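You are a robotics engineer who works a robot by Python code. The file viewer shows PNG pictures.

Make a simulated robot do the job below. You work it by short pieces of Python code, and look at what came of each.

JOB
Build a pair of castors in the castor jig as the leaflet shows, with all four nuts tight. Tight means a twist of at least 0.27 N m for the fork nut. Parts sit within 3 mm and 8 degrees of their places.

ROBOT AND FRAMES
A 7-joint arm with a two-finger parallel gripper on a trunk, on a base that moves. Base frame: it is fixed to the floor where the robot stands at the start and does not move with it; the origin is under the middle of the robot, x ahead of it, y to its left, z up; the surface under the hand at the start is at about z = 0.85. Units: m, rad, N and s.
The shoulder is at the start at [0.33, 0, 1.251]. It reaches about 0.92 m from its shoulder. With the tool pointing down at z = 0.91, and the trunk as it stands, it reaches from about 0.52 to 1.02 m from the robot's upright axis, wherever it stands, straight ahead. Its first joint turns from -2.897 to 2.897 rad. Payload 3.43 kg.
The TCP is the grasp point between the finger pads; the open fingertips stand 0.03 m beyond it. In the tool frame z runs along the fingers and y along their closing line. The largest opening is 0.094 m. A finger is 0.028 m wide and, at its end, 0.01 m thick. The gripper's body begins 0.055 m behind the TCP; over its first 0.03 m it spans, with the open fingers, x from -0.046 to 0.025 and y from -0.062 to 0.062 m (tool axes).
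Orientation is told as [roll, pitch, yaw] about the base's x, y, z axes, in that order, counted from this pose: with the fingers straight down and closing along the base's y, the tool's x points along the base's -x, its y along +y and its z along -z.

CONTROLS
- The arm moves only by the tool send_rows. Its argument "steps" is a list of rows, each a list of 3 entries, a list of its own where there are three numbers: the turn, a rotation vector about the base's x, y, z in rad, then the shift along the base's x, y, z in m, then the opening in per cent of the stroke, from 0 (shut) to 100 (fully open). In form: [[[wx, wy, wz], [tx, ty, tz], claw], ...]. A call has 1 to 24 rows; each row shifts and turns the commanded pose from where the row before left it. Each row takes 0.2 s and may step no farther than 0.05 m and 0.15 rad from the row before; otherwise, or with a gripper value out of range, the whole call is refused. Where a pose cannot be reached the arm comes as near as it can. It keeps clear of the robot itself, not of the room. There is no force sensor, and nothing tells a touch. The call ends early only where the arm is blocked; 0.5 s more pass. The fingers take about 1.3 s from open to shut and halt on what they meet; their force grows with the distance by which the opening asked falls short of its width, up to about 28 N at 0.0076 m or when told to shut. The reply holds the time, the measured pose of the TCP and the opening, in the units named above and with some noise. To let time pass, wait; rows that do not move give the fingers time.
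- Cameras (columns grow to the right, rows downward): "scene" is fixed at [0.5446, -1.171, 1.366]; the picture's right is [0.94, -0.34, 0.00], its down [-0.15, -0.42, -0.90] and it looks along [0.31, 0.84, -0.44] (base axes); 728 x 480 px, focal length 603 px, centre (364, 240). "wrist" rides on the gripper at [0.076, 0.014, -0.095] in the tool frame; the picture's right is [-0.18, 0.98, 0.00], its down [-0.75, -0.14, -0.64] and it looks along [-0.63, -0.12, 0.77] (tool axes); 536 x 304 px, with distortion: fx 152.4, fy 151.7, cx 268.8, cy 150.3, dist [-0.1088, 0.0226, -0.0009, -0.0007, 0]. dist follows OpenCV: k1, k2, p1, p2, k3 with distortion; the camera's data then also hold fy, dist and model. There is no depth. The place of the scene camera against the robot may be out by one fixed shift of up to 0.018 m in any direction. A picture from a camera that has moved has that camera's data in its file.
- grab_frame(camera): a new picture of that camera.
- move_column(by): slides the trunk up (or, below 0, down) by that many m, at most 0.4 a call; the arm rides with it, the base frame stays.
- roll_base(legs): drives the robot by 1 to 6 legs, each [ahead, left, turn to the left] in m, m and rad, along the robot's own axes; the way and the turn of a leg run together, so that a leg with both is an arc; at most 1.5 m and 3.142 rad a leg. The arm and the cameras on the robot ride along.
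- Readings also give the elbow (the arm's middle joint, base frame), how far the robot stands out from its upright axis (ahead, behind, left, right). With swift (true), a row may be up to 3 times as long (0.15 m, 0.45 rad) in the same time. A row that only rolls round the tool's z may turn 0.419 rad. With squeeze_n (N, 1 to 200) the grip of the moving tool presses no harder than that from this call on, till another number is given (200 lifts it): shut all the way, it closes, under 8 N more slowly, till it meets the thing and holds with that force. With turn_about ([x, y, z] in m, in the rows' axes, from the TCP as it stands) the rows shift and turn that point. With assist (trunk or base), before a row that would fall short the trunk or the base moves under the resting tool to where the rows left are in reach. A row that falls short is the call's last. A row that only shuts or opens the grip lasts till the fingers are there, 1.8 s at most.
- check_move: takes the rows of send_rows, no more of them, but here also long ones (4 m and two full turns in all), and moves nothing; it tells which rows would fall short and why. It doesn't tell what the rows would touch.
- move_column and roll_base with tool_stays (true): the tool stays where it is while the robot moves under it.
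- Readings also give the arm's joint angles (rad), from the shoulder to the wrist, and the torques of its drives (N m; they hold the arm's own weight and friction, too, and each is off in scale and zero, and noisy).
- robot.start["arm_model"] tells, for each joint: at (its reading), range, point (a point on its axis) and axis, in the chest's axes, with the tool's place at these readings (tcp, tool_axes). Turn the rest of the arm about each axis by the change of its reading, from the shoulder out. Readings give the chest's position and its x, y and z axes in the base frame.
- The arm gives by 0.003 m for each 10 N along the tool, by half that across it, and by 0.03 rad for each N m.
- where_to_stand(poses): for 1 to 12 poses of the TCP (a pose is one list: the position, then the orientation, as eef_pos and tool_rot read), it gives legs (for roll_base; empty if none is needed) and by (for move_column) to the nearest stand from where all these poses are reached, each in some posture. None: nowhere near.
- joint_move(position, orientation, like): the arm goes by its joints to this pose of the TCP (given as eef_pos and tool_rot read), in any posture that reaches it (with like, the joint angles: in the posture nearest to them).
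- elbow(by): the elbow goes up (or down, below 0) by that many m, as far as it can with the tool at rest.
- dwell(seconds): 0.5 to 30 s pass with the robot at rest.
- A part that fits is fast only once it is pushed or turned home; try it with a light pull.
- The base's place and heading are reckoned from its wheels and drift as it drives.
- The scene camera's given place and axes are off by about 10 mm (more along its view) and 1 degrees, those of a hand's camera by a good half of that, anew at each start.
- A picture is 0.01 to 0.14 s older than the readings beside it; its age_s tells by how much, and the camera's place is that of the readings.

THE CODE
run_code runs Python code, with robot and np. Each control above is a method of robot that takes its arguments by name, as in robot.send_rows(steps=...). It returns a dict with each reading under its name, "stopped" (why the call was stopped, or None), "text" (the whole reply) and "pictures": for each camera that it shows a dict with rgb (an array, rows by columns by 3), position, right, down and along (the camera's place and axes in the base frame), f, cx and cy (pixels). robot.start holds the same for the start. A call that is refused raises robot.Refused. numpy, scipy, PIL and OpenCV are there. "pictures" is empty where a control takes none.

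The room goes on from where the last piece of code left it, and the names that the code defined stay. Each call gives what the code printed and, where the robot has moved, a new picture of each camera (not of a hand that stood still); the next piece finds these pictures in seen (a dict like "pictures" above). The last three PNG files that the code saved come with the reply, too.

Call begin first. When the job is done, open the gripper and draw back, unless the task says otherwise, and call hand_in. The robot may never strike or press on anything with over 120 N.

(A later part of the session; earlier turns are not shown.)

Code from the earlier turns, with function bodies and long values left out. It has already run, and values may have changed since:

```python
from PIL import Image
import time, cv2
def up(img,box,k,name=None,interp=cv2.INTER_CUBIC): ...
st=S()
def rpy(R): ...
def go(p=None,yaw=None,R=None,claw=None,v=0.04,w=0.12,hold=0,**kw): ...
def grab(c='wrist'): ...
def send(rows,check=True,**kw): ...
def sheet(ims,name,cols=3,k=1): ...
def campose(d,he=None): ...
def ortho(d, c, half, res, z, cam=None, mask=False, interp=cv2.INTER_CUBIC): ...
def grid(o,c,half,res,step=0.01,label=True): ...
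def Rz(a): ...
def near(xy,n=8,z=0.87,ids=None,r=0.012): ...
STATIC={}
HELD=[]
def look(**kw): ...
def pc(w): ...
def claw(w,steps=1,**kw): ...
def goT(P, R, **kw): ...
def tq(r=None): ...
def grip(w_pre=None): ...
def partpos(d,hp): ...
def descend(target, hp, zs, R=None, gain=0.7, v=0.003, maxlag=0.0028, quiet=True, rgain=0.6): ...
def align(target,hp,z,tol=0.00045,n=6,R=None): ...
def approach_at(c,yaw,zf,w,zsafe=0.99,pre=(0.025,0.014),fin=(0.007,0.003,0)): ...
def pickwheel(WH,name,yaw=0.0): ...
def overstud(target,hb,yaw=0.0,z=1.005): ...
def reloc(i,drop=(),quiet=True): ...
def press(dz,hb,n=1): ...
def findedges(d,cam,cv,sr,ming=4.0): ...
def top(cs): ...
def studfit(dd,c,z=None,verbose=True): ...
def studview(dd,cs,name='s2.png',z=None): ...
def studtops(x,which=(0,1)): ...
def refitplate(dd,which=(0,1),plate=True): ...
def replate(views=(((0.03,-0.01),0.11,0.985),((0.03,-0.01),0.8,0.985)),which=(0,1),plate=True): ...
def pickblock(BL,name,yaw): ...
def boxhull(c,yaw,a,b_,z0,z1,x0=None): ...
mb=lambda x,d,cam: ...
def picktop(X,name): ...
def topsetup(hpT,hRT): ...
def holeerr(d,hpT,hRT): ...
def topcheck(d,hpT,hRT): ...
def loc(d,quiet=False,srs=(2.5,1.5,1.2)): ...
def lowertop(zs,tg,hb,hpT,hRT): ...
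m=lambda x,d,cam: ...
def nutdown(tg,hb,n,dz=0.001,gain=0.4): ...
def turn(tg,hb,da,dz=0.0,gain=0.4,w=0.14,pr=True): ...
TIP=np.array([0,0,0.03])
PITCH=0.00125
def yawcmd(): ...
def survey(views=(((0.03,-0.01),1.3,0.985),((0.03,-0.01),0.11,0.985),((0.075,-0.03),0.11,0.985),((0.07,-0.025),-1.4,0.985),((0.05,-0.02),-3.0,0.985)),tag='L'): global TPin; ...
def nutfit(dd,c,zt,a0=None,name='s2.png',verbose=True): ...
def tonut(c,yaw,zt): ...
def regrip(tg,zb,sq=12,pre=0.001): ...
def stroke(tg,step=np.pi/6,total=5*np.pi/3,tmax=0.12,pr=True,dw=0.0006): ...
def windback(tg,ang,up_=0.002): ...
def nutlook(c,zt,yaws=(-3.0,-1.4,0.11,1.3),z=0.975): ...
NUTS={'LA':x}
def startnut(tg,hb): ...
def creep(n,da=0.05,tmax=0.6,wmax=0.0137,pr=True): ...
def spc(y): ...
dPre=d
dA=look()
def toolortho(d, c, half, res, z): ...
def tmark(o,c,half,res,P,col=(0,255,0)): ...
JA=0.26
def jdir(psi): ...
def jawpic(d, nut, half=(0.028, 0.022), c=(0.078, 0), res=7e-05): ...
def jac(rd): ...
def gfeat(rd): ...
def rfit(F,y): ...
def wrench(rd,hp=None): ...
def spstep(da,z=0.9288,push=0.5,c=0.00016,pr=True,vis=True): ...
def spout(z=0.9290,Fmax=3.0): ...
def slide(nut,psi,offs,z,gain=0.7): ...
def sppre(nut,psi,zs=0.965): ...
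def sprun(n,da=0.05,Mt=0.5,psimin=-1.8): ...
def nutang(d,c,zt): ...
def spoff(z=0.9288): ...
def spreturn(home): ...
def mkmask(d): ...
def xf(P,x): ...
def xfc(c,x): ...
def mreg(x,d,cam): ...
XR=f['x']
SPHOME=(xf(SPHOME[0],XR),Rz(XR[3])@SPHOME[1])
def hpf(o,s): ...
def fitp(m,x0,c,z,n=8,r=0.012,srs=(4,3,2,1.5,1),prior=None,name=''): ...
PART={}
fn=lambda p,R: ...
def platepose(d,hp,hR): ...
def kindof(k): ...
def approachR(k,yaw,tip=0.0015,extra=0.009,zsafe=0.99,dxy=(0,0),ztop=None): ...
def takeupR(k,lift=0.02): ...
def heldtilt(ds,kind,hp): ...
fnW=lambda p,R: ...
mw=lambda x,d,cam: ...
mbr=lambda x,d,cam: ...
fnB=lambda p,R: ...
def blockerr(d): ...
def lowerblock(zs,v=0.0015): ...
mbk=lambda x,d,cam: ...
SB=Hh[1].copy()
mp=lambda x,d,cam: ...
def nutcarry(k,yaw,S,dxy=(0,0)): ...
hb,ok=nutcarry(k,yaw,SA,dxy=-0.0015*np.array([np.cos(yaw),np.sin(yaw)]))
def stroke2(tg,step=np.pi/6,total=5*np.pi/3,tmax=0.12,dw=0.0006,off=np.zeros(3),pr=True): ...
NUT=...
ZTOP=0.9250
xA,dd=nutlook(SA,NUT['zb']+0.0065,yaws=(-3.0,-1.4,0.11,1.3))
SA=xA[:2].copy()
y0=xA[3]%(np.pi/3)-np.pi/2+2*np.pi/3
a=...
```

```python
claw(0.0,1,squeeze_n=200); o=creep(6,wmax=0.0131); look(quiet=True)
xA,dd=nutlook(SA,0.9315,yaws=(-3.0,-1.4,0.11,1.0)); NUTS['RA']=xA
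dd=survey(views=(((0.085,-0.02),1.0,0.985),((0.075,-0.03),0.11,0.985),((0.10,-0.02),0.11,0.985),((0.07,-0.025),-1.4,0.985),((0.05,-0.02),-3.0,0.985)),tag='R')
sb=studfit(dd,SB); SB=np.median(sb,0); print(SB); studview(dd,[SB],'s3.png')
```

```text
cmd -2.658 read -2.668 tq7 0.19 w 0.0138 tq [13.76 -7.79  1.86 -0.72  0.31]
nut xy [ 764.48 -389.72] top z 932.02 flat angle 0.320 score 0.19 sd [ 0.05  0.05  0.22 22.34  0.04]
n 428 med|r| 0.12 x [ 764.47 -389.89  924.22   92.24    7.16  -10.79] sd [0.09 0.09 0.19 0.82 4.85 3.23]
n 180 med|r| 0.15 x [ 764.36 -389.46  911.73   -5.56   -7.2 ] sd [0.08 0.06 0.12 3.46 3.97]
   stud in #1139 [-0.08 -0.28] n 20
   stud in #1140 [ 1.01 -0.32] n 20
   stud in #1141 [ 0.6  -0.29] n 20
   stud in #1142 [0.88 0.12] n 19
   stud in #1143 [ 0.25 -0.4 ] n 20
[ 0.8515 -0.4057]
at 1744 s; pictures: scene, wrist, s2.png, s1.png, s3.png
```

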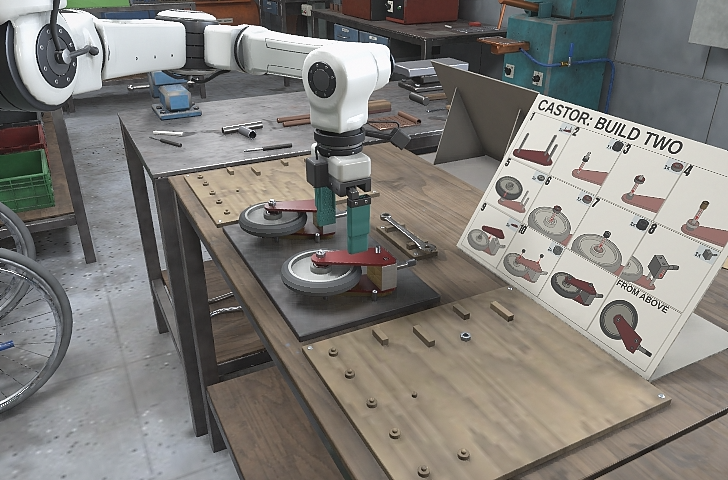

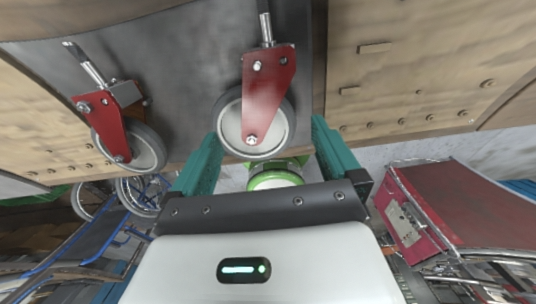

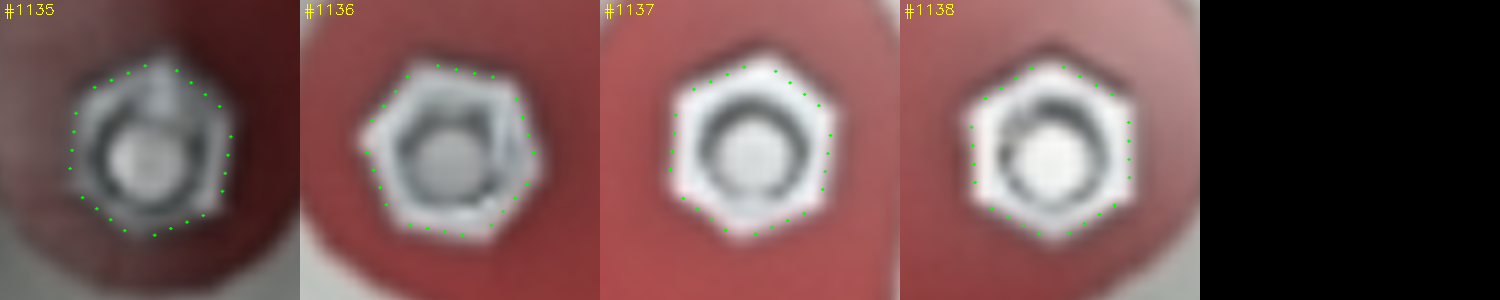

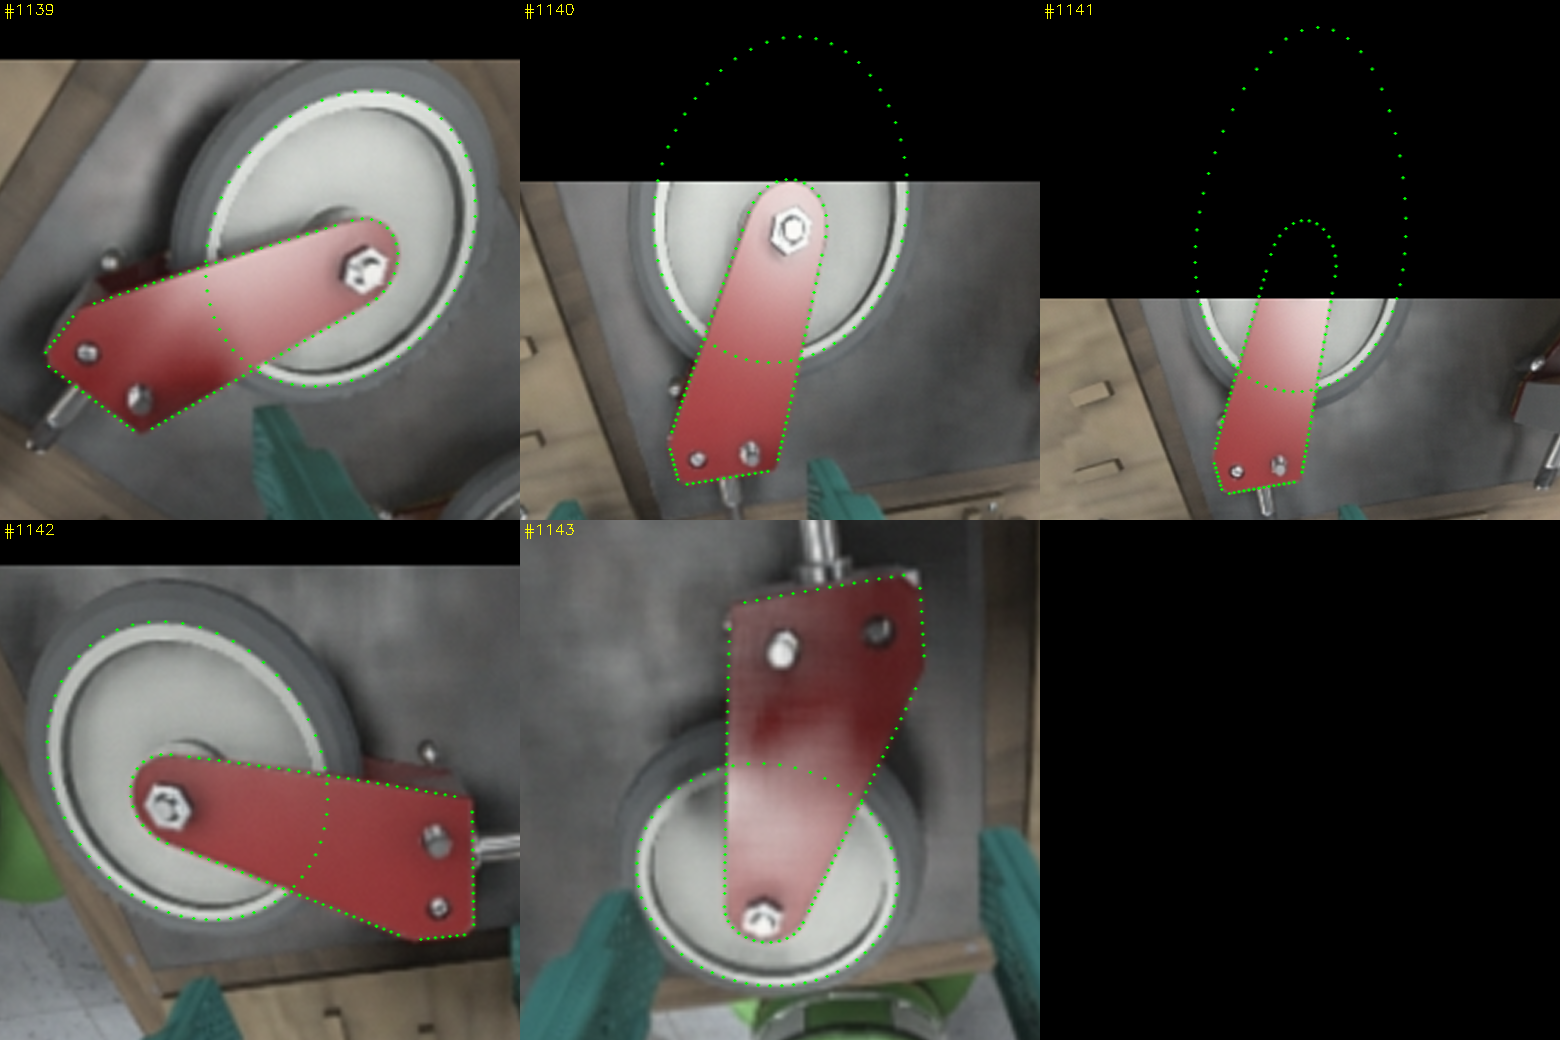

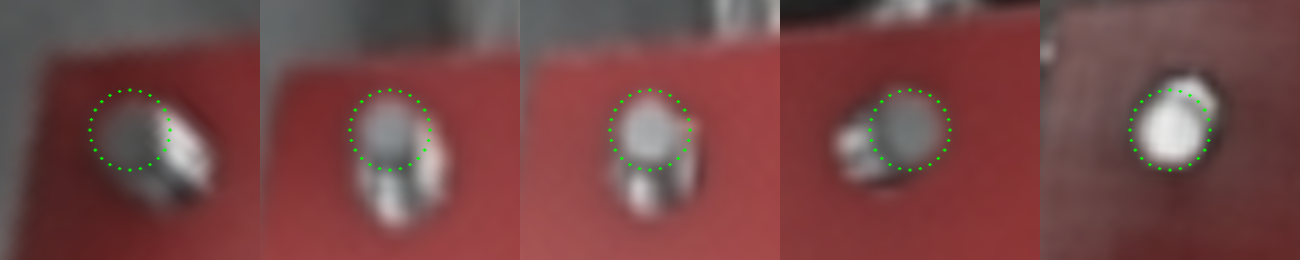

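```python
k='nut1R'; ids2=[d['id'] for d in st.log[705:] if 'P' in d]
xn=nutfit(near(PART[k][:2],10,0.867,ids=ids2),PART[k][:2],0.867,PART[k][5],name=None); PART[k][:2]=xn[:2]; PART[k][5]=xn[3]
c=PART[k][:2]; dl=near(c,1,0.867,ids=[i for i in ids2 if i>1015],r=0.03)[0]
Image.fromarray(grid(ortho(dl,c,0.06,0.0002,0.868),c,0.06,0.0002)).save('a.png')
yaw=PART[k][5]+np.pi/6-np.pi/3; print(yaw)
ZTOP=0.9244
go([0.86,-0.48,0.99],yaw=-1.4)
hb,ok=nutcarry(k,yaw,SB)
```

```text
nut xy [ 912.84 -576.93] top z 866.64 flat angle 0.712 score 0.14 sd [ 0.03  0.04  0.07 12.49  0.02]
0.1886617745375665
  z 917.5 (aim 917.0) err [-1.03  1.22] rpy [ -3.   3. 189.] tq [16.95 -8.36  3.43 -0.69  0.04  0.  ] w 0.0224
  z 905.1 (aim 906.0) err [-0.29 -0.33] rpy [ -2.   2. 189.] tq [16.87 -8.49  3.44 -0.69  0.01 -0.03] w 0.0224
  refit moved [-0.32 -0.12] ang 0.712
  z 898.9 (aim 899.0) err [-0.07 -0.1 ] rpy [ -2.   2. 189.] tq [16.83 -8.29  3.3  -0.73  0.06  0.02] w 0.0224
  z 894.7 (aim 895.0) err [-1.19 -0.77] rpy [ -1.   2. 190.] tq [16.59 -8.23  3.21 -0.72  0.03  0.04] w 0.0224
  z 892.4 (aim 892.0) err [-0.56  0.21] rpy [ -2.   2. 189.] tq [16.89 -8.22  3.46 -0.67  0.06  0.03] w 0.0224
width 0.0122 expected [ 0.1463 -0.3334 24.2711] axis in tool [ 0.003 -0.002 -1.   ]
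n 8 med|r| 0.44 x [  0.48   0.15   0.01 -33.18] sd [ 0.32  0.45  0.2  91.12]
held [ 0.6231  0.25   24.2796] w 0.0122
[0.0005 0.     0.0308]
#1152 true [ 853.54 -403.47  995.85] rpy [  -1.2   -1.8 1551.2] | true-cmd [ 0.1  -4.53  5.3 ] [ -0.7   0.  -17.5] | true-read [ 0.2   0.84 -0.09] | pts 12 sd [0.13 0.13 0.16] w 0.0122
  z 951.0 (aim 949.2) err [-1.24  0.78] rpy [  -2.   -1. 1548.] tq [14.91 -8.39  2.69 -0.69  0.08  0.05] w 0.0122
  z 941.9 (aim 942.2) err [-1.24  0.01] rpy [  -1.   -1. 1548.] tq [15.05 -8.67  2.68 -0.68  0.06  0.01] w 0.0122
  z 938.3 (aim 938.7) err [ 0.45 -0.58] rpy [  -1.   -2. 1548.] tq [15.07 -8.59  2.73 -0.67  0.06  0.02] w 0.0122
  z 937.3 (aim 937.7) err [ 0.43 -1.93] rpy [  -2.   -5. 1549.] tq [15.17 -8.54  2.65 -0.78  0.08  0.04] w 0.0122
  z 937.0 (aim 937.7) err [ 0.02 -0.61] rpy [  -1.   -2. 1548.] tq [14.66 -8.68  2.34 -0.78  0.03  0.04] w 0.0122
  z 938.0 (aim 937.7) err [ 0.45 -0.16] rpy [  -1.   -3. 1548.] tq [15.47 -8.8   2.33 -0.79 -0.08  0.03] w 0.0122
  z 938.3 (aim 937.7) err [0.26 0.05] rpy [  -2.   -3. 1548.] tq [14.78 -8.36  2.77 -0.69  0.03 -0.01] w 0.0122
True [-0.993, 1.255, 1.511, 1.827, -1.274, -1.705, -2.363]
at 1768 s; pictures: scene, wrist, a.png, s1.png, w.png
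```

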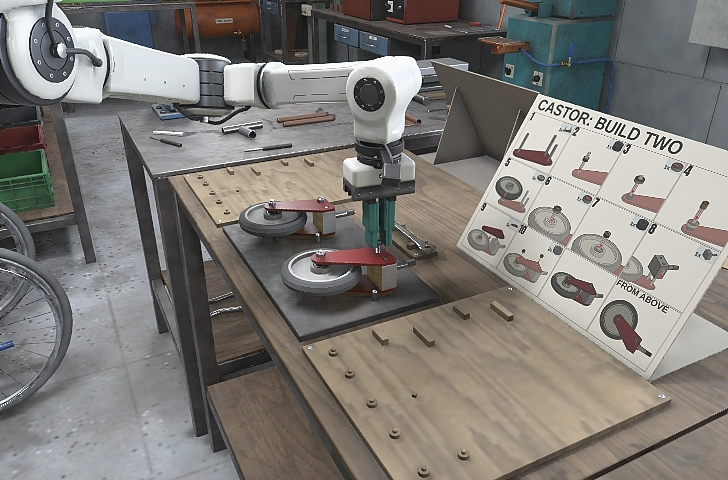

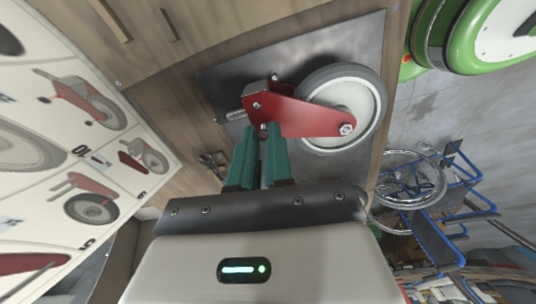

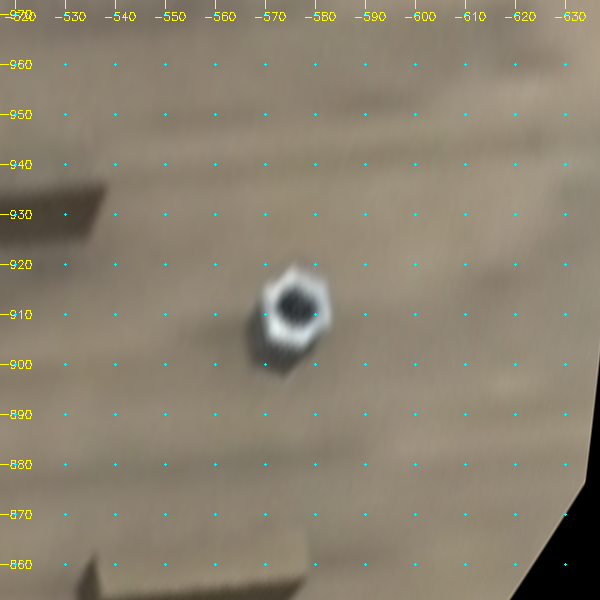

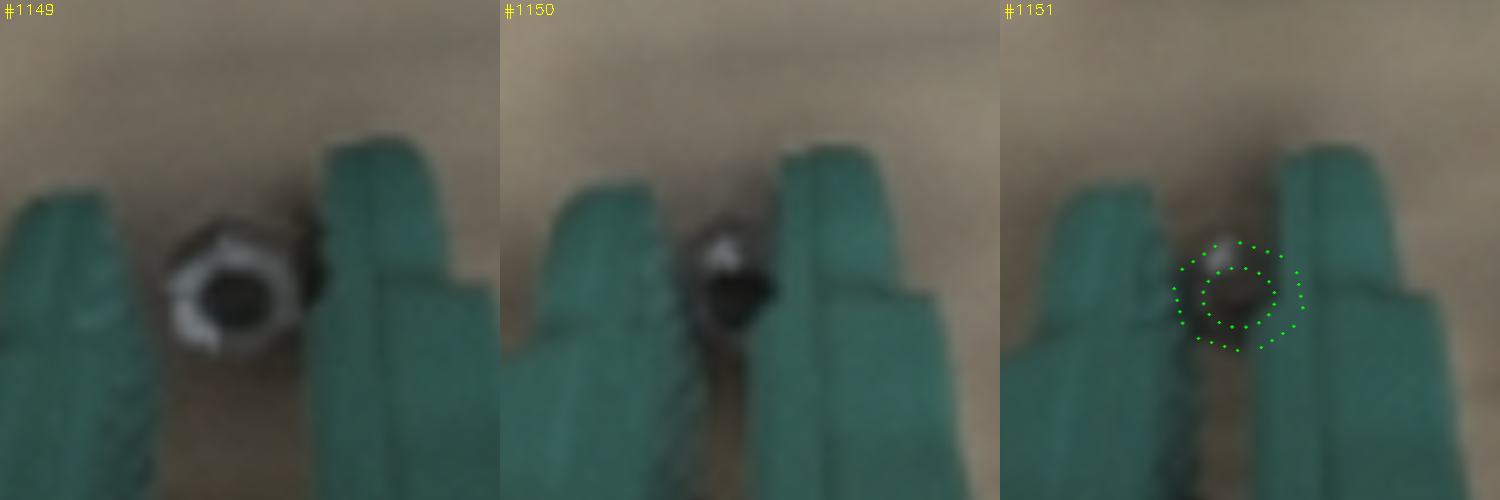

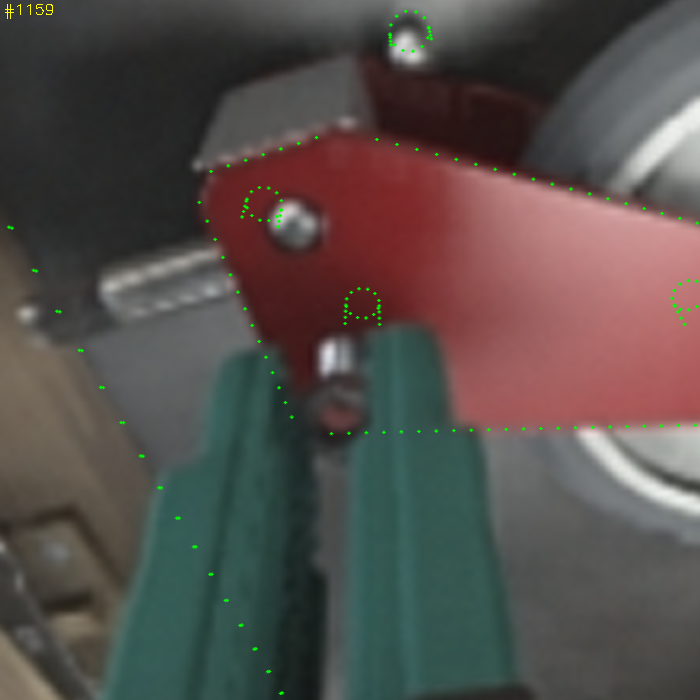

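```python
if startnut(SB,hb):
    NUT=dict(zb=partpos(st.log[-1],hb)[2],turned=0.0,w=st.log[-1]['read']['gripper_width'])
    STATIC.pop('topinR',None)
    a,hit=stroke2(SB,off=np.r_[hb[:2],0]); print(NUT)
    ZTOP=0.9254
    if not hit:
        d=windback(SB,a)
        for i in range(2):
            regrip(SB,NUT['zb'],sq=12); a,hit=stroke2(SB,step=np.pi/3,tmax=0.1,dw=0.0004); print(NUT)
            if hit or i==1: break
            d=windback(SB,a)
        xB,dd=nutlook(SB,NUT['zb']+0.0065,yaws=(-3.0,-1.4,0.11,1.3))
up(grab('scene')['rgb'],(350,225,410,285),12,'s3.png');
```

```text
z 935.0 (aim 935.0) err [-0.2  -0.23] rpy [  -1.   -2. 1549.] tq [15.32 -8.71  2.31 -0.79 -0.04  0.04] w 0.0122
  z 933.0 (aim 933.0) err [0.46 0.49] rpy [  -1.   -2. 1548.] tq [14.82 -8.5   2.57 -0.68  0.07  0.02] w 0.0122
  z 930.7 (aim 931.0) err [-0.26  0.71] rpy [  -1.   -2. 1548.] tq [14.8  -9.1   3.09 -0.8   0.17  0.04] w 0.0122
  z 929.80 true-cmd 5.99 err [-0.1   0.58] tq [14.61 -8.47  2.1  -0.63  0.08  0.05]
  z 929.69 true-cmd 6.89 err [-0.19  0.63] tq [13.85 -6.98  2.78 -1.03 -0.26  0.03]
  z 929.74 true-cmd 7.93 err [-0.2   0.62] tq [13.25 -6.33  2.96 -0.9  -0.23  0.  ]
  yaw 1.05 lag -0.011 z 930.23 off 7.76 err [-0.2  0.4] F [ 3.2 -2. ] tq7 0.00 w 0.0122
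  yaw 0.52 lag -0.018 z 930.64 off 8.27 err [0.8 1.4] F [ 1.  -0.4] tq7 0.02 w 0.0122
  yaw -0.00 lag -0.012 z 929.97 off 7.70 err [-0.1 -0. ] F [-0.3  1.8] tq7 0.02 w 0.0122
  yaw -0.53 lag -0.015 z 930.08 off 7.93 err [ 0.2 -0.3] F [ 1.4 -0.7] tq7 0.04 w 0.0122
  yaw -1.05 lag -0.012 z 929.99 off 7.93 err [-0.5 -0. ] F [-1.5  0.5] tq7 0.01 w 0.0122
  yaw -1.57 lag -0.016 z 930.21 off 8.26 err [-0.5  0. ] F [-0.5 -0.3] tq7 0.01 w 0.0122
  yaw -2.10 lag -0.014 z 929.13 off 7.28 err [-0.4 -0.7] F [ 1.  -0.9] tq7 0.07 w 0.0122
  yaw -2.62 lag -0.015 z 928.82 off 7.07 err [ 0.2 -0.6] F [-1.6  1.1] tq7 0.00 w 0.0122
  yaw -3.14 lag -0.017 z 928.82 off 7.18 err [ 0.1 -0.8] F [ 0.7 -1.5] tq7 0.00 w 0.0122
  yaw -3.67 lag -0.018 z 929.38 off 7.85 err [-0.9 -0.4] F [ 0.5 -2. ] tq7 0.04 w 0.0122
{'zb': np.float64(0.9286962682564707), 'turned': 5.235987755982989, 'w': 0.0122}
  z 929.2 (aim 929.5) err [-0.29  0.2 ] rpy [  -2.   -1. 1547.] tq [14.73 -8.28  2.81 -0.67  0.06  0.05] w 0.0264
  grip w 0.013 tip z 928.55 tq [14.12 -7.74  1.93 -0.43  0.08  0.07]
  yaw 0.52 lag -0.016 z 928.97 off 7.71 err [-0.2  1.1] F [3.9 1. ] tq7 0.03 w 0.0129
  yaw -0.53 lag -0.023 z 928.80 off 7.75 err [-1.3  0.4] F [ 3.3 -0.9] tq7 0.01 w 0.0129
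  yaw -1.57 lag -0.021 z 928.44 off 7.59 err [0.7 0.7] F [ 2.3 -1.6] tq7 0.02 w 0.0129
  yaw -2.62 lag -0.019 z 928.09 off 7.46 err [1.  0.4] F [0.6 0.1] tq7 0.03 w 0.0129
  yaw -3.67 lag -0.021 z 927.55 off 7.12 err [ 0.8 -0.4] F [0.2 0.1] tq7 0.03 w 0.0129
{'zb': np.float64(0.9276546015898038), 'turned': 10.471975511965978, 'w': 0.0129}
  z 928.3 (aim 928.5) err [-0.14 -0.19] rpy [  -1.    1. 1549.] tq [14.85 -8.36  3.09 -0.64  0.05 -0.02] w 0.0258
  grip w 0.0126 tip z 927.58 tq [15.46 -9.37  2.8  -0.63  0.17  0.02]
  yaw 0.52 lag -0.019 z 927.28 off 7.51 err [-0.2  1.5] F [ 5.6 -2.5] tq7 0.04 w 0.0126
  yaw -0.53 lag -0.024 z 926.46 off 6.89 err [-0.9  0.3] F [ 1.9 -1.8] tq7 0.02 w 0.0126
  yaw -1.57 lag -0.022 z 928.48 off 9.12 err [-0.1  0.7] F [-0.3 -2.6] tq7 0.01 w 0.0126
  yaw -2.62 lag -0.022 z 927.34 off 8.19 err [-0.2  0.2] F [-0.1 -0.1] tq7 -0.03 w 0.0126
  yaw -3.67 lag -0.025 z 926.80 off 7.86 err [-0.8 -0.7] F [-1.1  0. ] tq7 0.01 w 0.0126
{'zb': np.float64(0.926612934923137), 'turned': 15.70796326794897, 'w': 0.0126}
nut xy [ 850.56 -404.78] top z 933.20 flat angle 1.041 score 0.23 sd [ 0.05  0.05  0.22 23.13  0.04]
at 1851 s; pictures: scene, wrist, s2.png, s3.png
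```

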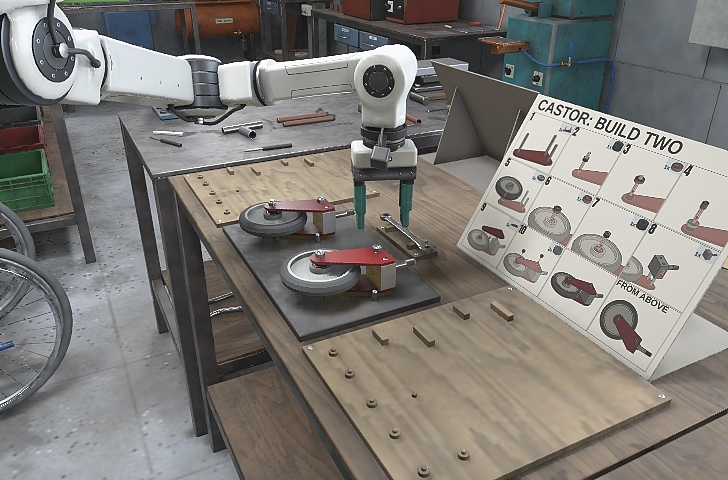

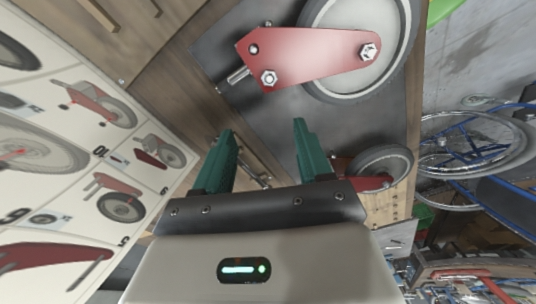

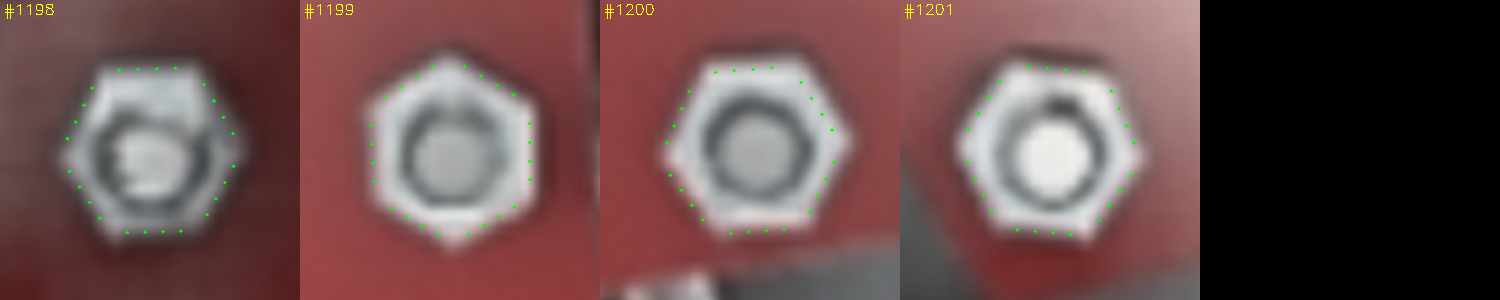

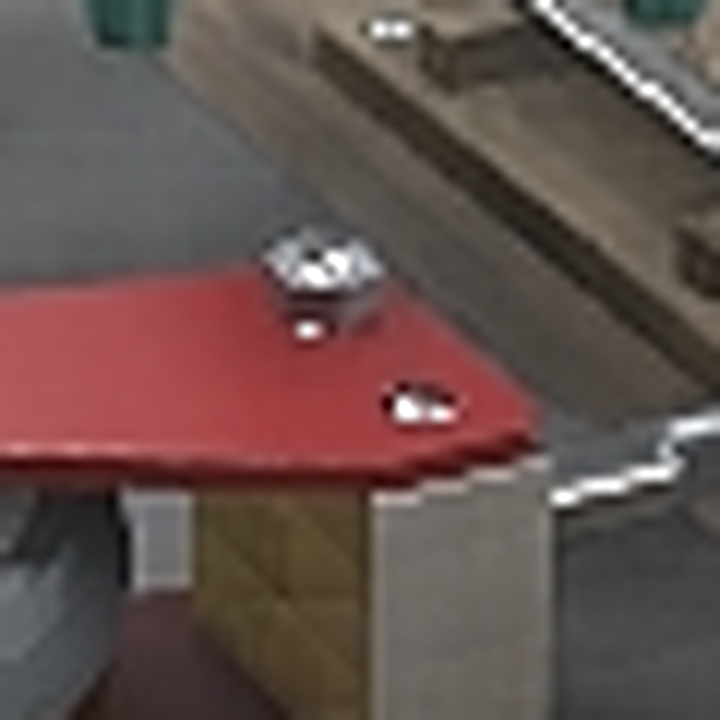

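```python
SB=xB[:2].copy()
y0=xB[3]%(np.pi/3)-np.pi/2+2*np.pi/3; print(y0)
tonut(SB,y0,0.928)
for i in range(3):
    regrip(SB,NUT['zb'],sq=12); a,hit=stroke2(SB,step=np.pi/3 if NUT['turned']<17 else np.pi/9,tmax=0.1,dw=0.0004); print(NUT)
    if hit: break
    d=windback(SB,a)
claw(0.0,1,squeeze_n=200); o=creep(6,wmax=0.0131); look(quiet=True)
xB,dd=nutlook(SB,0.9312,yaws=(-3.0,-1.4,0.11,1.0)); NUTS['RB']=xB
up(grab('scene')['rgb'],(350,225,410,285),12,'s3.png');
```

```text
1.5649401634269984
  z 943.6 (aim 943.0) err [ 0.07 -0.47] rpy [  -1.    4. 1563.] tq [14.87 -8.43  2.53 -0.72  0.07  0.05] w 0.0275
  z 931.9 (aim 933.0) err [-0.84  1.19] rpy [  -2.   -4. 1564.] tq [15.31 -8.63  2.5  -0.72 -0.03  0.02] w 0.0255
  z 927.5 (aim 927.4) err [-0.4  0.8] rpy [  -1.   -5. 1564.] tq [14.64 -8.27  2.4  -0.66  0.09  0.05] w 0.0255
  z 927.0 (aim 927.4) err [0.04 1.09] rpy [  -1.   -4. 1564.] tq [14.64 -8.71  2.45 -0.72  0.02  0.04] w 0.0255
  z 927.4 (aim 927.4) err [ 0.49 -0.27] rpy [  -2.   -5. 1563.] tq [14.74 -8.48  2.93 -0.69 -0.09 -0.01] w 0.0255
  grip w 0.0126 tip z 927.73 tq [14.32 -7.65  2.02 -0.47  0.19  0.05]
  yaw 0.54 lag -0.019 z 927.93 off 11.17 err [-1.  -0.1] F [1.1 0.7] tq7 -0.02 w 0.0125
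  yaw -0.51 lag -0.014 z 926.95 off 10.40 err [-0.5  0.1] F [ 2.7 -2.3] tq7 0.01 w 0.0125
  yaw -1.56 lag -0.015 z 927.28 off 10.93 err [0.4 0.3] F [ 0.7 -1. ] tq7 0.03 w 0.0125
  yaw -2.60 lag -0.016 z 926.44 off 10.31 err [ 1.5 -0.7] F [-1.7 -0.3] tq7 -0.02 w 0.0125
  yaw -3.65 lag -0.018 z 926.01 off 10.09 err [ 0.3 -0.7] F [0.6 0.3] tq7 0.05 w 0.0125
{'zb': np.float64(0.9255712682564702), 'turned': 20.94395102393195, 'w': 0.0126}
  z 927.5 (aim 927.2) err [0.17 1.24] rpy [   2.   -6. 1560.] tq [14.58 -8.29  2.9  -0.69  0.06  0.05] w 0.0268
  z 926.5 (aim 927.2) err [-0.57 -0.08] rpy [   1.   -6. 1560.] tq [14.48 -8.29  3.36 -0.69 -0.07 -0.03] w 0.0268
  grip w 0.0126 tip z 926.25 tq [13.65 -6.88  3.12 -0.61 -0.49  0.01]
  yaw 1.24 lag -0.023 z 926.23 off 10.20 err [-0.7 -0.1] F [0.7 0.3] tq7 0.00 w 0.0125
  yaw 0.89 lag -0.023 z 926.26 off 10.23 err [-1.1 -0. ] F [ 0.8 -0. ] tq7 0.05 w 0.0125
  yaw 0.54 lag -0.019 z 926.57 off 10.54 err [-0.7  0.7] F [ 0.7 -0.3] tq7 0.02 w 0.0125
  yaw 0.19 lag -0.025 z 926.69 off 10.73 err [-0.8 -0.2] F [ 0.8 -0.2] tq7 0.03 w 0.0125
  yaw -0.16 lag -0.020 z 926.64 off 10.75 err [ 0.7 -0.3] F [ 0.8 -0.3] tq7 0.05 w 0.0125
  yaw -0.51 lag -0.024 z 926.01 off 10.18 err [-0.8 -0.1] F [ 0.5 -1. ] tq7 0.03 w 0.0125
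  yaw -0.86 lag -0.024 z 925.75 off 9.93 err [-0.2 -0.1] F [ 0.4 -2. ] tq7 0.04 w 0.0125
  yaw -1.21 lag -0.024 z 925.69 off 9.87 err [0.1 1.8] F [-2.  -0.5] tq7 0.00 w 0.0125
  yaw -1.56 lag -0.020 z 927.30 off 11.48 err [0.2 0.6] F [-0.3 -1.6] tq7 0.02 w 0.0125
  yaw -1.91 lag -0.021 z 926.18 off 10.43 err [1.4 0.4] F [-0.2 -2.2] tq7 0.05 w 0.0125
  yaw -2.25 lag -0.023 z 926.33 off 10.58 err [-0.2 -0.1] F [-3.  -0.5] tq7 0.08 w 0.0125
  yaw -2.60 lag -0.023 z 925.56 off 9.81 err [0.3 0.2] F [-4.1  1.6] tq7 0.13 w 0.0126
  TORQUE 0.13 after 4.1887902047863905
{'zb': np.float64(0.9247379349231367), 'turned': 25.132741228718338, 'w': 0.0125}
  cmd -2.653 read -2.675 tq7 0.15 w 0.0122 tq [15.55 -7.72  1.75 -1.01 -0.71]
  cmd -2.703 read -2.724 tq7 0.16 w 0.0122 tq [14.42 -7.81  2.46 -1.19 -0.45]
  cmd -2.753 read -2.776 tq7 0.18 w 0.0122 tq [15.27 -8.72  2.29 -1.   -0.58]
  cmd -2.803 read -2.821 tq7 0.12 w 0.0122 tq [15.65 -7.85  2.18 -1.04 -0.49]
  cmd -2.853 read -2.875 tq7 0.16 w 0.0122 tq [15.47 -8.43  2.98 -1.3  -0.3 ]
  cmd -2.903 read -2.925 tq7 0.09 w 0.0122 tq [ 17.03 -10.62   1.72  -0.9   -0.04]
nut xy [ 850.45 -404.89] top z 930.23 flat angle 0.806 score 0.24 sd [ 0.06  0.05  0.23 23.59  0.04]
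at 1914 s; pictures: scene, wrist, s2.png, s3.png
```

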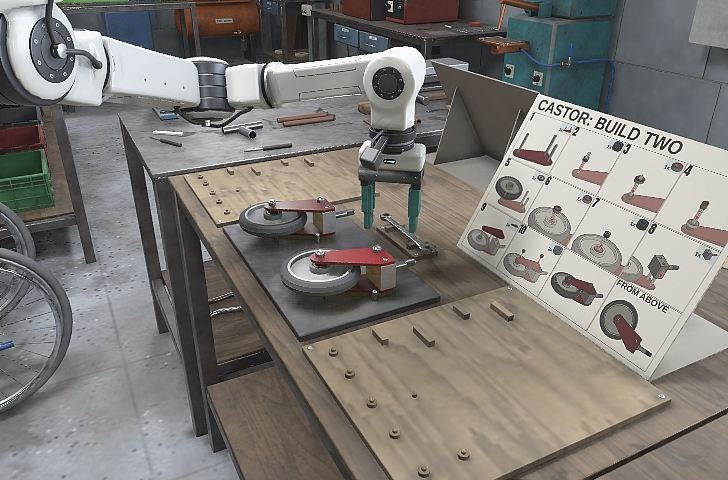

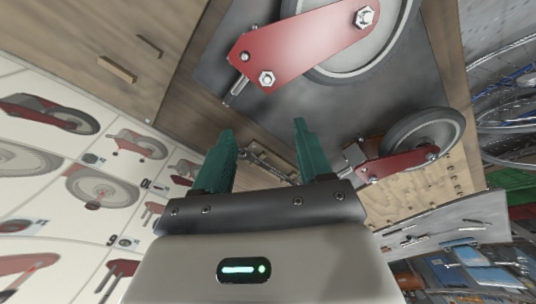

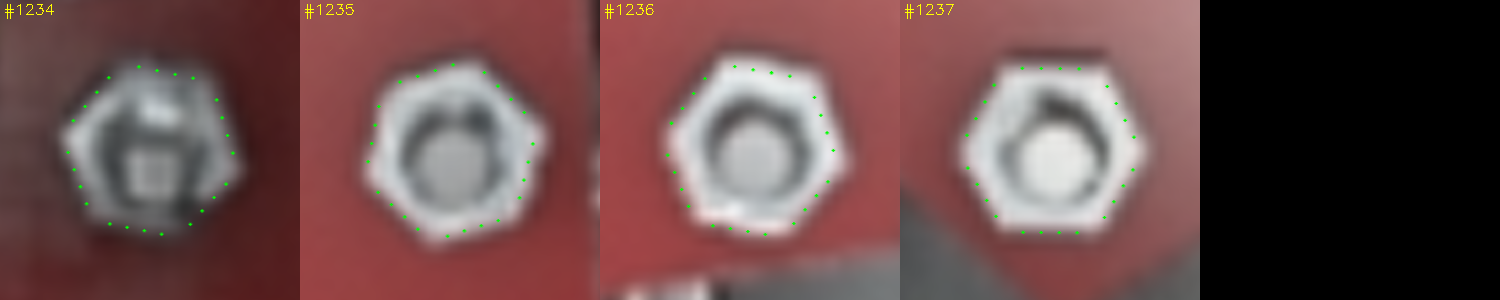

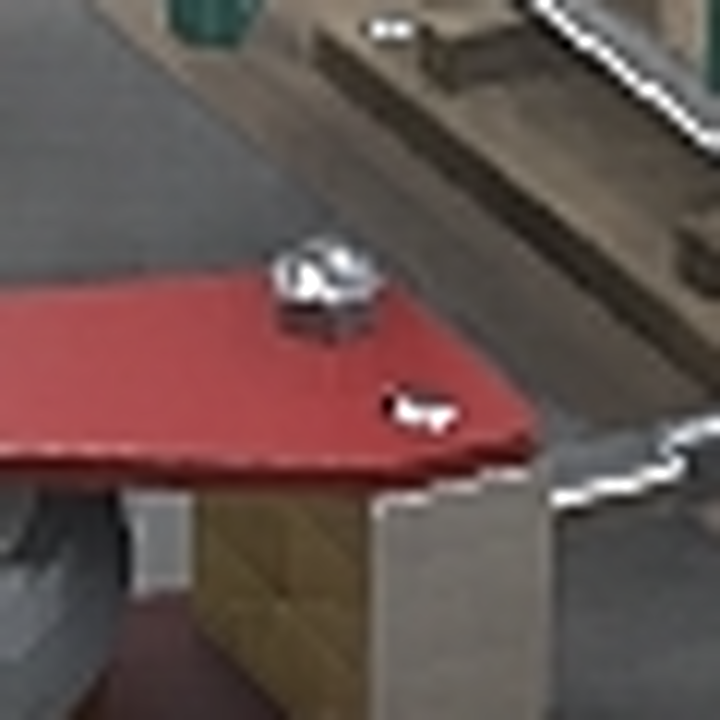

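```python
Ps,Rs_=SPHOME; print(Ps,rpy(Rs_))
go([0.93,-0.30,0.99],yaw=1.4,claw=pc(0.026),hold=1); d=look(quiet=True)
goT([Ps[0],Ps[1],0.95],Rs_,hold=1); d=look()
d,ok=descend(Ps,np.zeros(3),[0.925,0.912],R=Rs_,gain=0.9,v=0.008,rgain=0.9)
c=(0.968,-0.30); hf=(0.03,0.05); res=0.0001
d_old=dict(dPre); cam=campose(dPre); camo=(xf(cam[0],XR),Rz(XR[3])@cam[1])
sheet([grid(ortho(dPre,c,hf,res,0.875,cam=camo),c,hf,res),grid(ortho(d,c,hf,res,0.875),c,hf,res)],'a.png',cols=1)
```

```text
[ 0.9665 -0.266   0.8952] [ 0.001  -0.0028  1.6772]
#1239 true [ 968.55 -267.14  950.69] rpy [   3.8   -7.4 1671.4] | true-cmd [ 0.49 -3.23 11.77] [  5.7  -0.  -26.1] | true-read [ 1.21  0.13 -0.24] | pts 0 sd [0.24 0.5  0.49] w 0.0262
  z 924.1 (aim 925.0) err [-1.33  0.29] rpy [   3.   -8. 1671.] tq [18.57 -7.84  3.84 -0.69  0.06 -0.01] w 0.0262
  z 911.7 (aim 912.0) err [-0.93 -1.23] rpy [   0.    5. 1679.] tq [18.6  -8.09  3.6  -0.7   0.04 -0.02] w 0.0262
at 1918 s; pictures: scene, wrist, a.png
```

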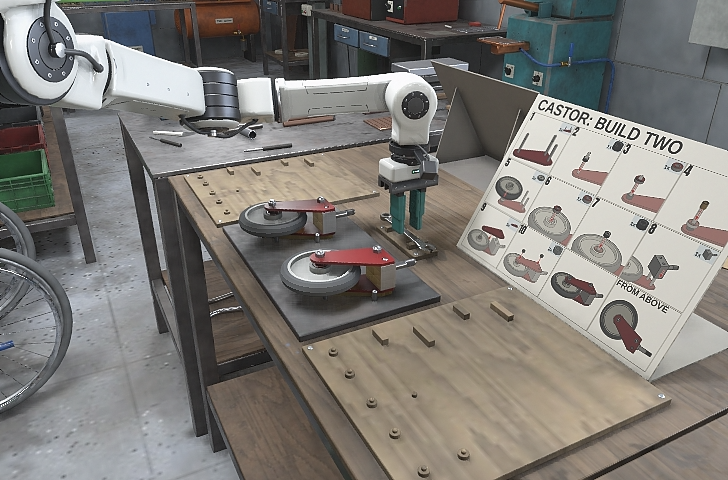

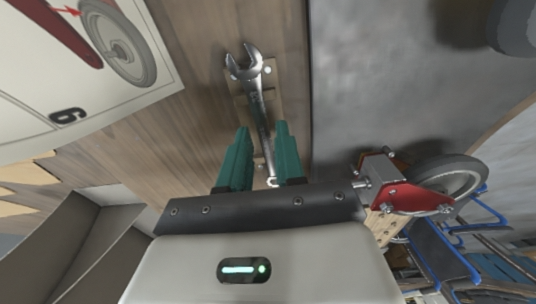

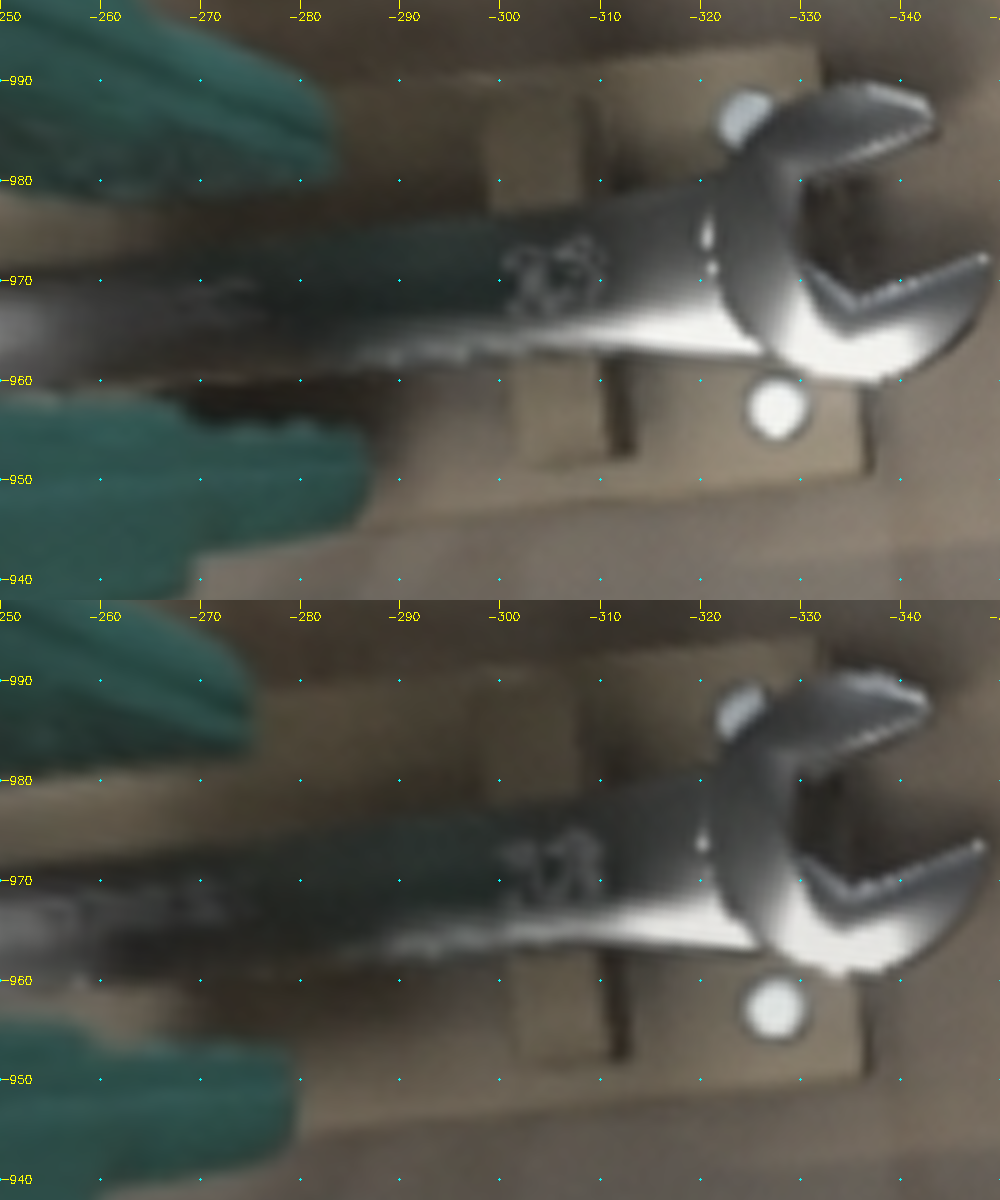

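```python
d,ok=descend(Ps,np.zeros(3),[0.902,0.8985,0.896],R=Rs_,gain=0.7)
d,ok=align(Ps,np.zeros(3),0.8958,R=Rs_); print(ok)
w=grip(0.017); dG2=look(); print(w); SPHOME2=(dG2['P'].copy(),dG2['R'].copy())
HELD[:]=[np.array([[x,y,z] for x in (-0.095,0.09) for y in (-0.019,0.019) for z in (0.017,0.026)])]
go(st.p+[0,0,0.006],v=0.003,hold=1); dA2=look(quiet=True)
go(st.p+[0,0,0.085],v=0.02,hold=1); dB2=look(quiet=True)
zj=dG2['P'][2]-0.8738; print(zj)
o1=toolortho(dA,(0.07,0),(0.022,0.022),0.00006,0.0205); o2=toolortho(dA2,(0.07,0),(0.022,0.022),0.00006,zj-0.0009)
g=lambda o:cv2.GaussianBlur(o.astype(np.float32).mean(2),(0,0),4)-cv2.GaussianBlur(o.astype(np.float32).mean(2),(0,0),25)
m_=cv2.matchTemplate(g(o2),g(o1)[130:660,70:600],cv2.TM_CCOEFF_NORMED); _,s_,_,l_=cv2.minMaxLoc(m_); sh=np.array([-(l_[1]-130),l_[0]-70])*0.00006; print(s_,sh*1e3)
JAW=np.array([0.0712+sh[0],-0.0021+sh[1],zj]); print(JAW)
sheet([o1,o2],'a.png',cols=2)
```

```text
z 900.6 (aim 902.0) err [ 0.44 -0.22] rpy [   0.    3. 1679.] tq [19.12 -8.18  3.63 -0.76 -0.04  0.07] w 0.0262
  z 899.8 (aim 898.5) err [ 0.45 -0.1 ] rpy [   3.   -8. 1680.] tq [18.6  -7.81  3.98 -0.74  0.03  0.01] w 0.0262
  z 895.4 (aim 896.0) err [ 0.84 -1.07] rpy [   3.   -8. 1681.] tq [18.66 -7.83  3.69 -0.75  0.01  0.02] w 0.0262
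  z 895.7 (aim 895.8) err [-0.61  0.24] rpy [   2.   -0. 1679.] tq [19.14 -7.72  4.13 -0.68 -0.09 -0.01] w 0.0262
  z 896.2 (aim 895.8) err [0.39 0.25] rpy [   1.   -2. 1679.] tq [18.88 -7.89  3.89 -0.75 -0.03  0.01] w 0.0262
  z 896.3 (aim 895.8) err [0.39 0.25] rpy [   1.   -2. 1679.] tq [18.56 -7.85  3.81 -0.74 -0.02  0.02] w 0.0262
  z 895.5 (aim 895.8) err [0.19 0.27] rpy [   2.   -2. 1678.] tq [18.51 -7.72  4.02 -0.72 -0.02  0.02] w 0.0262
True
#1249 true [ 965.67 -265.56  894.78] rpy [   2.5   -2.4 1679.3] | true-cmd [-1.16 -3.71  9.74] [  6.9  -1.8 -24. ] | true-read [ 0.53  0.06 -0.17] | pts 0 sd [0.21 0.5  0.41] w 0.0132
0.0132
0.020977061649834816
0.9387876987457275 [0. 0.]
[ 0.0712 -0.0021  0.021 ]
at 1926 s; pictures: scene, wrist, a.png
```

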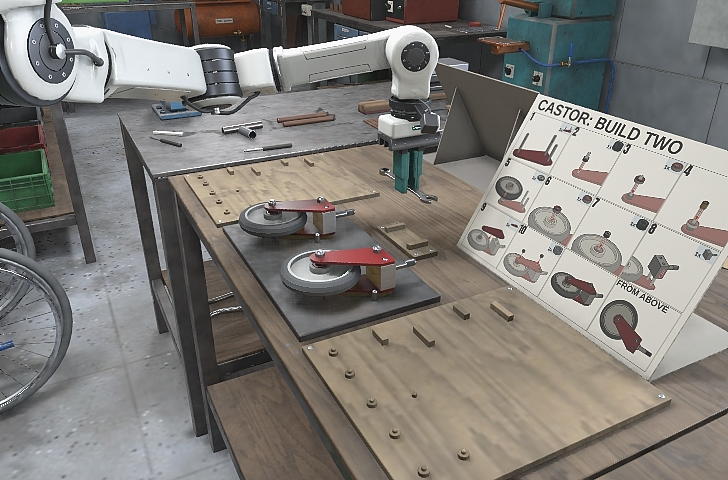

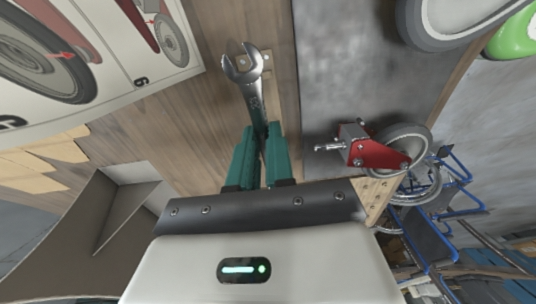

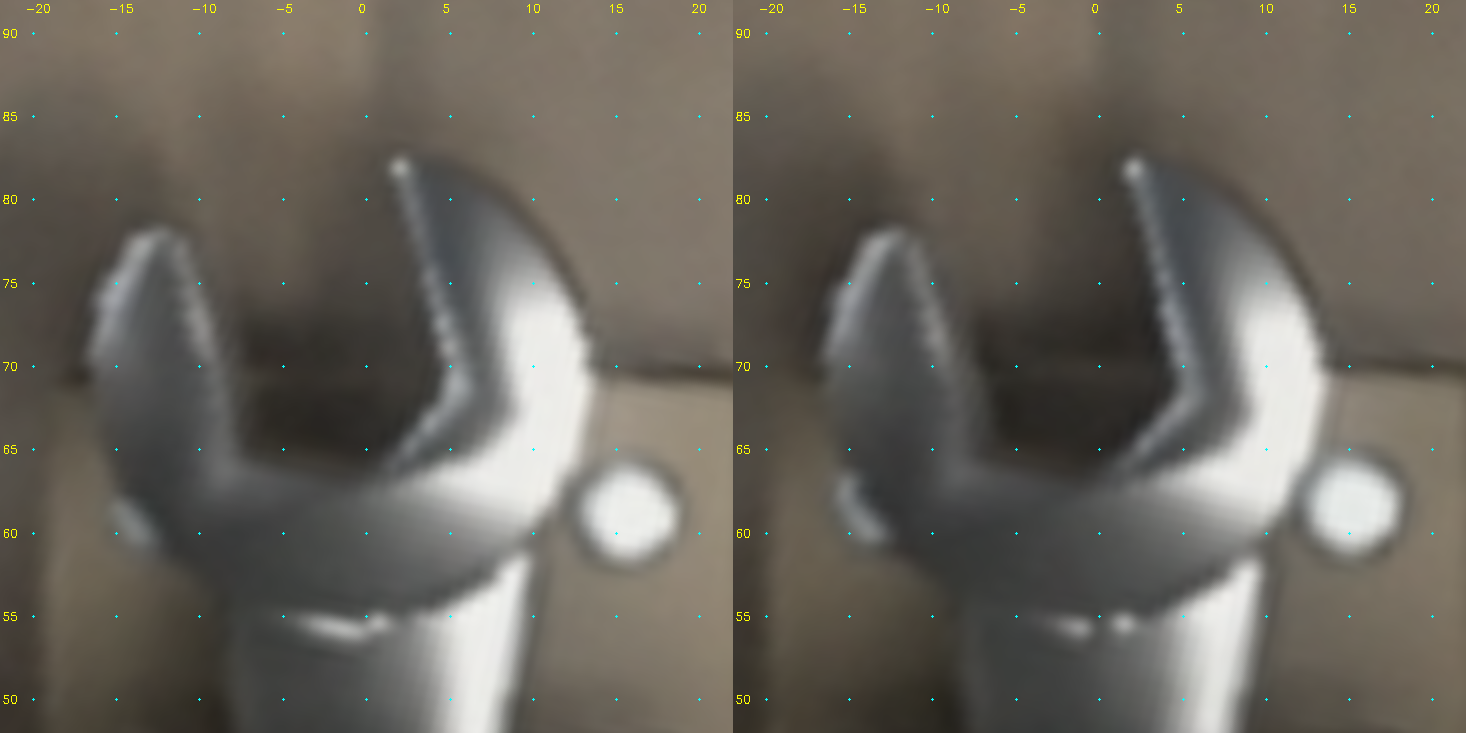

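```python
JAW=np.array([0.0712,-0.0021,0.0213])
nB=np.array(NUTS['RB'][:4]); nB[2]=0.9307; psi=nB[3]%(np.pi/3)+np.pi/6-JA; print(psi)
d0,d,tg,R=sppre(nB,psi)
x=nutfit([d0,st.log[-2],d],nB[:2],nB[2],nB[3],name=None)
d,ok=descend(tg,JAW,[0.933,0.9305],R=R,gain=0.7)
o,ok=slide(nB,psi,[0.019,0.017,0.0148],0.9292)
sheet([jawpic(x_,nB) for x_ in (d0,o[-1])],'a.png',cols=2)
```

```text
1.070011217831136
#1252 true [ 888.7  -319.59  983.56] rpy [  -5.8   -3.4 1068.8] | true-cmd [-1.42 -2.93  9.1 ] [  5.4  -8.3 -25.6] | true-read [ 0.71  0.34 -0.55] | pts 7 sd [0.25 0.25 0.21] w 0.0132
  z 949.9 (aim 947.7) err [-0.68  0.13] rpy [   1.    7. 1070.] tq [16.17 -8.77  3.24 -0.75  0.06  0.  ] w 0.0132
  z 936.1 (aim 937.7) err [ 0.54 -0.4 ] rpy [   3.   -2. 1070.] tq [16.13 -8.76  3.34 -0.75  0.04 -0.01] w 0.0132
nut xy [ 850.38 -404.72] top z 930.68 flat angle 0.768 score 0.16 sd [ 0.34  0.42  2.39 28.33  0.15]
  z 933.9 (aim 933.0) err [-0.23 -0.23] rpy [   4.   -2. 1070.] tq [16.24 -8.9   3.07 -0.8  -0.05  0.  ] w 0.0132
  z 930.8 (aim 930.5) err [ 0.61 -1.09] rpy [   5.   -2. 1071.] tq [16.03 -8.66  2.91 -0.73  0.06  0.05] w 0.0132
  off 19.5 (aim 19.0) side -0.16 z 929.8 rpy [   5.   -1. 1070.] push 0.2 sideF -0.3 twist 0.01 w 0.0132
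  off 17.9 (aim 17.0) side 0.92 z 928.8 rpy [   4.   -2. 1070.] push 0.3 sideF -0.5 twist 0.01 w 0.0132
  off 14.8 (aim 14.8) side -0.06 z 928.6 rpy [   5.   -2. 1071.] push 0.0 sideF -0.4 twist -0.04 w 0.0132
at 1933 s; pictures: scene, wrist, a.png
```

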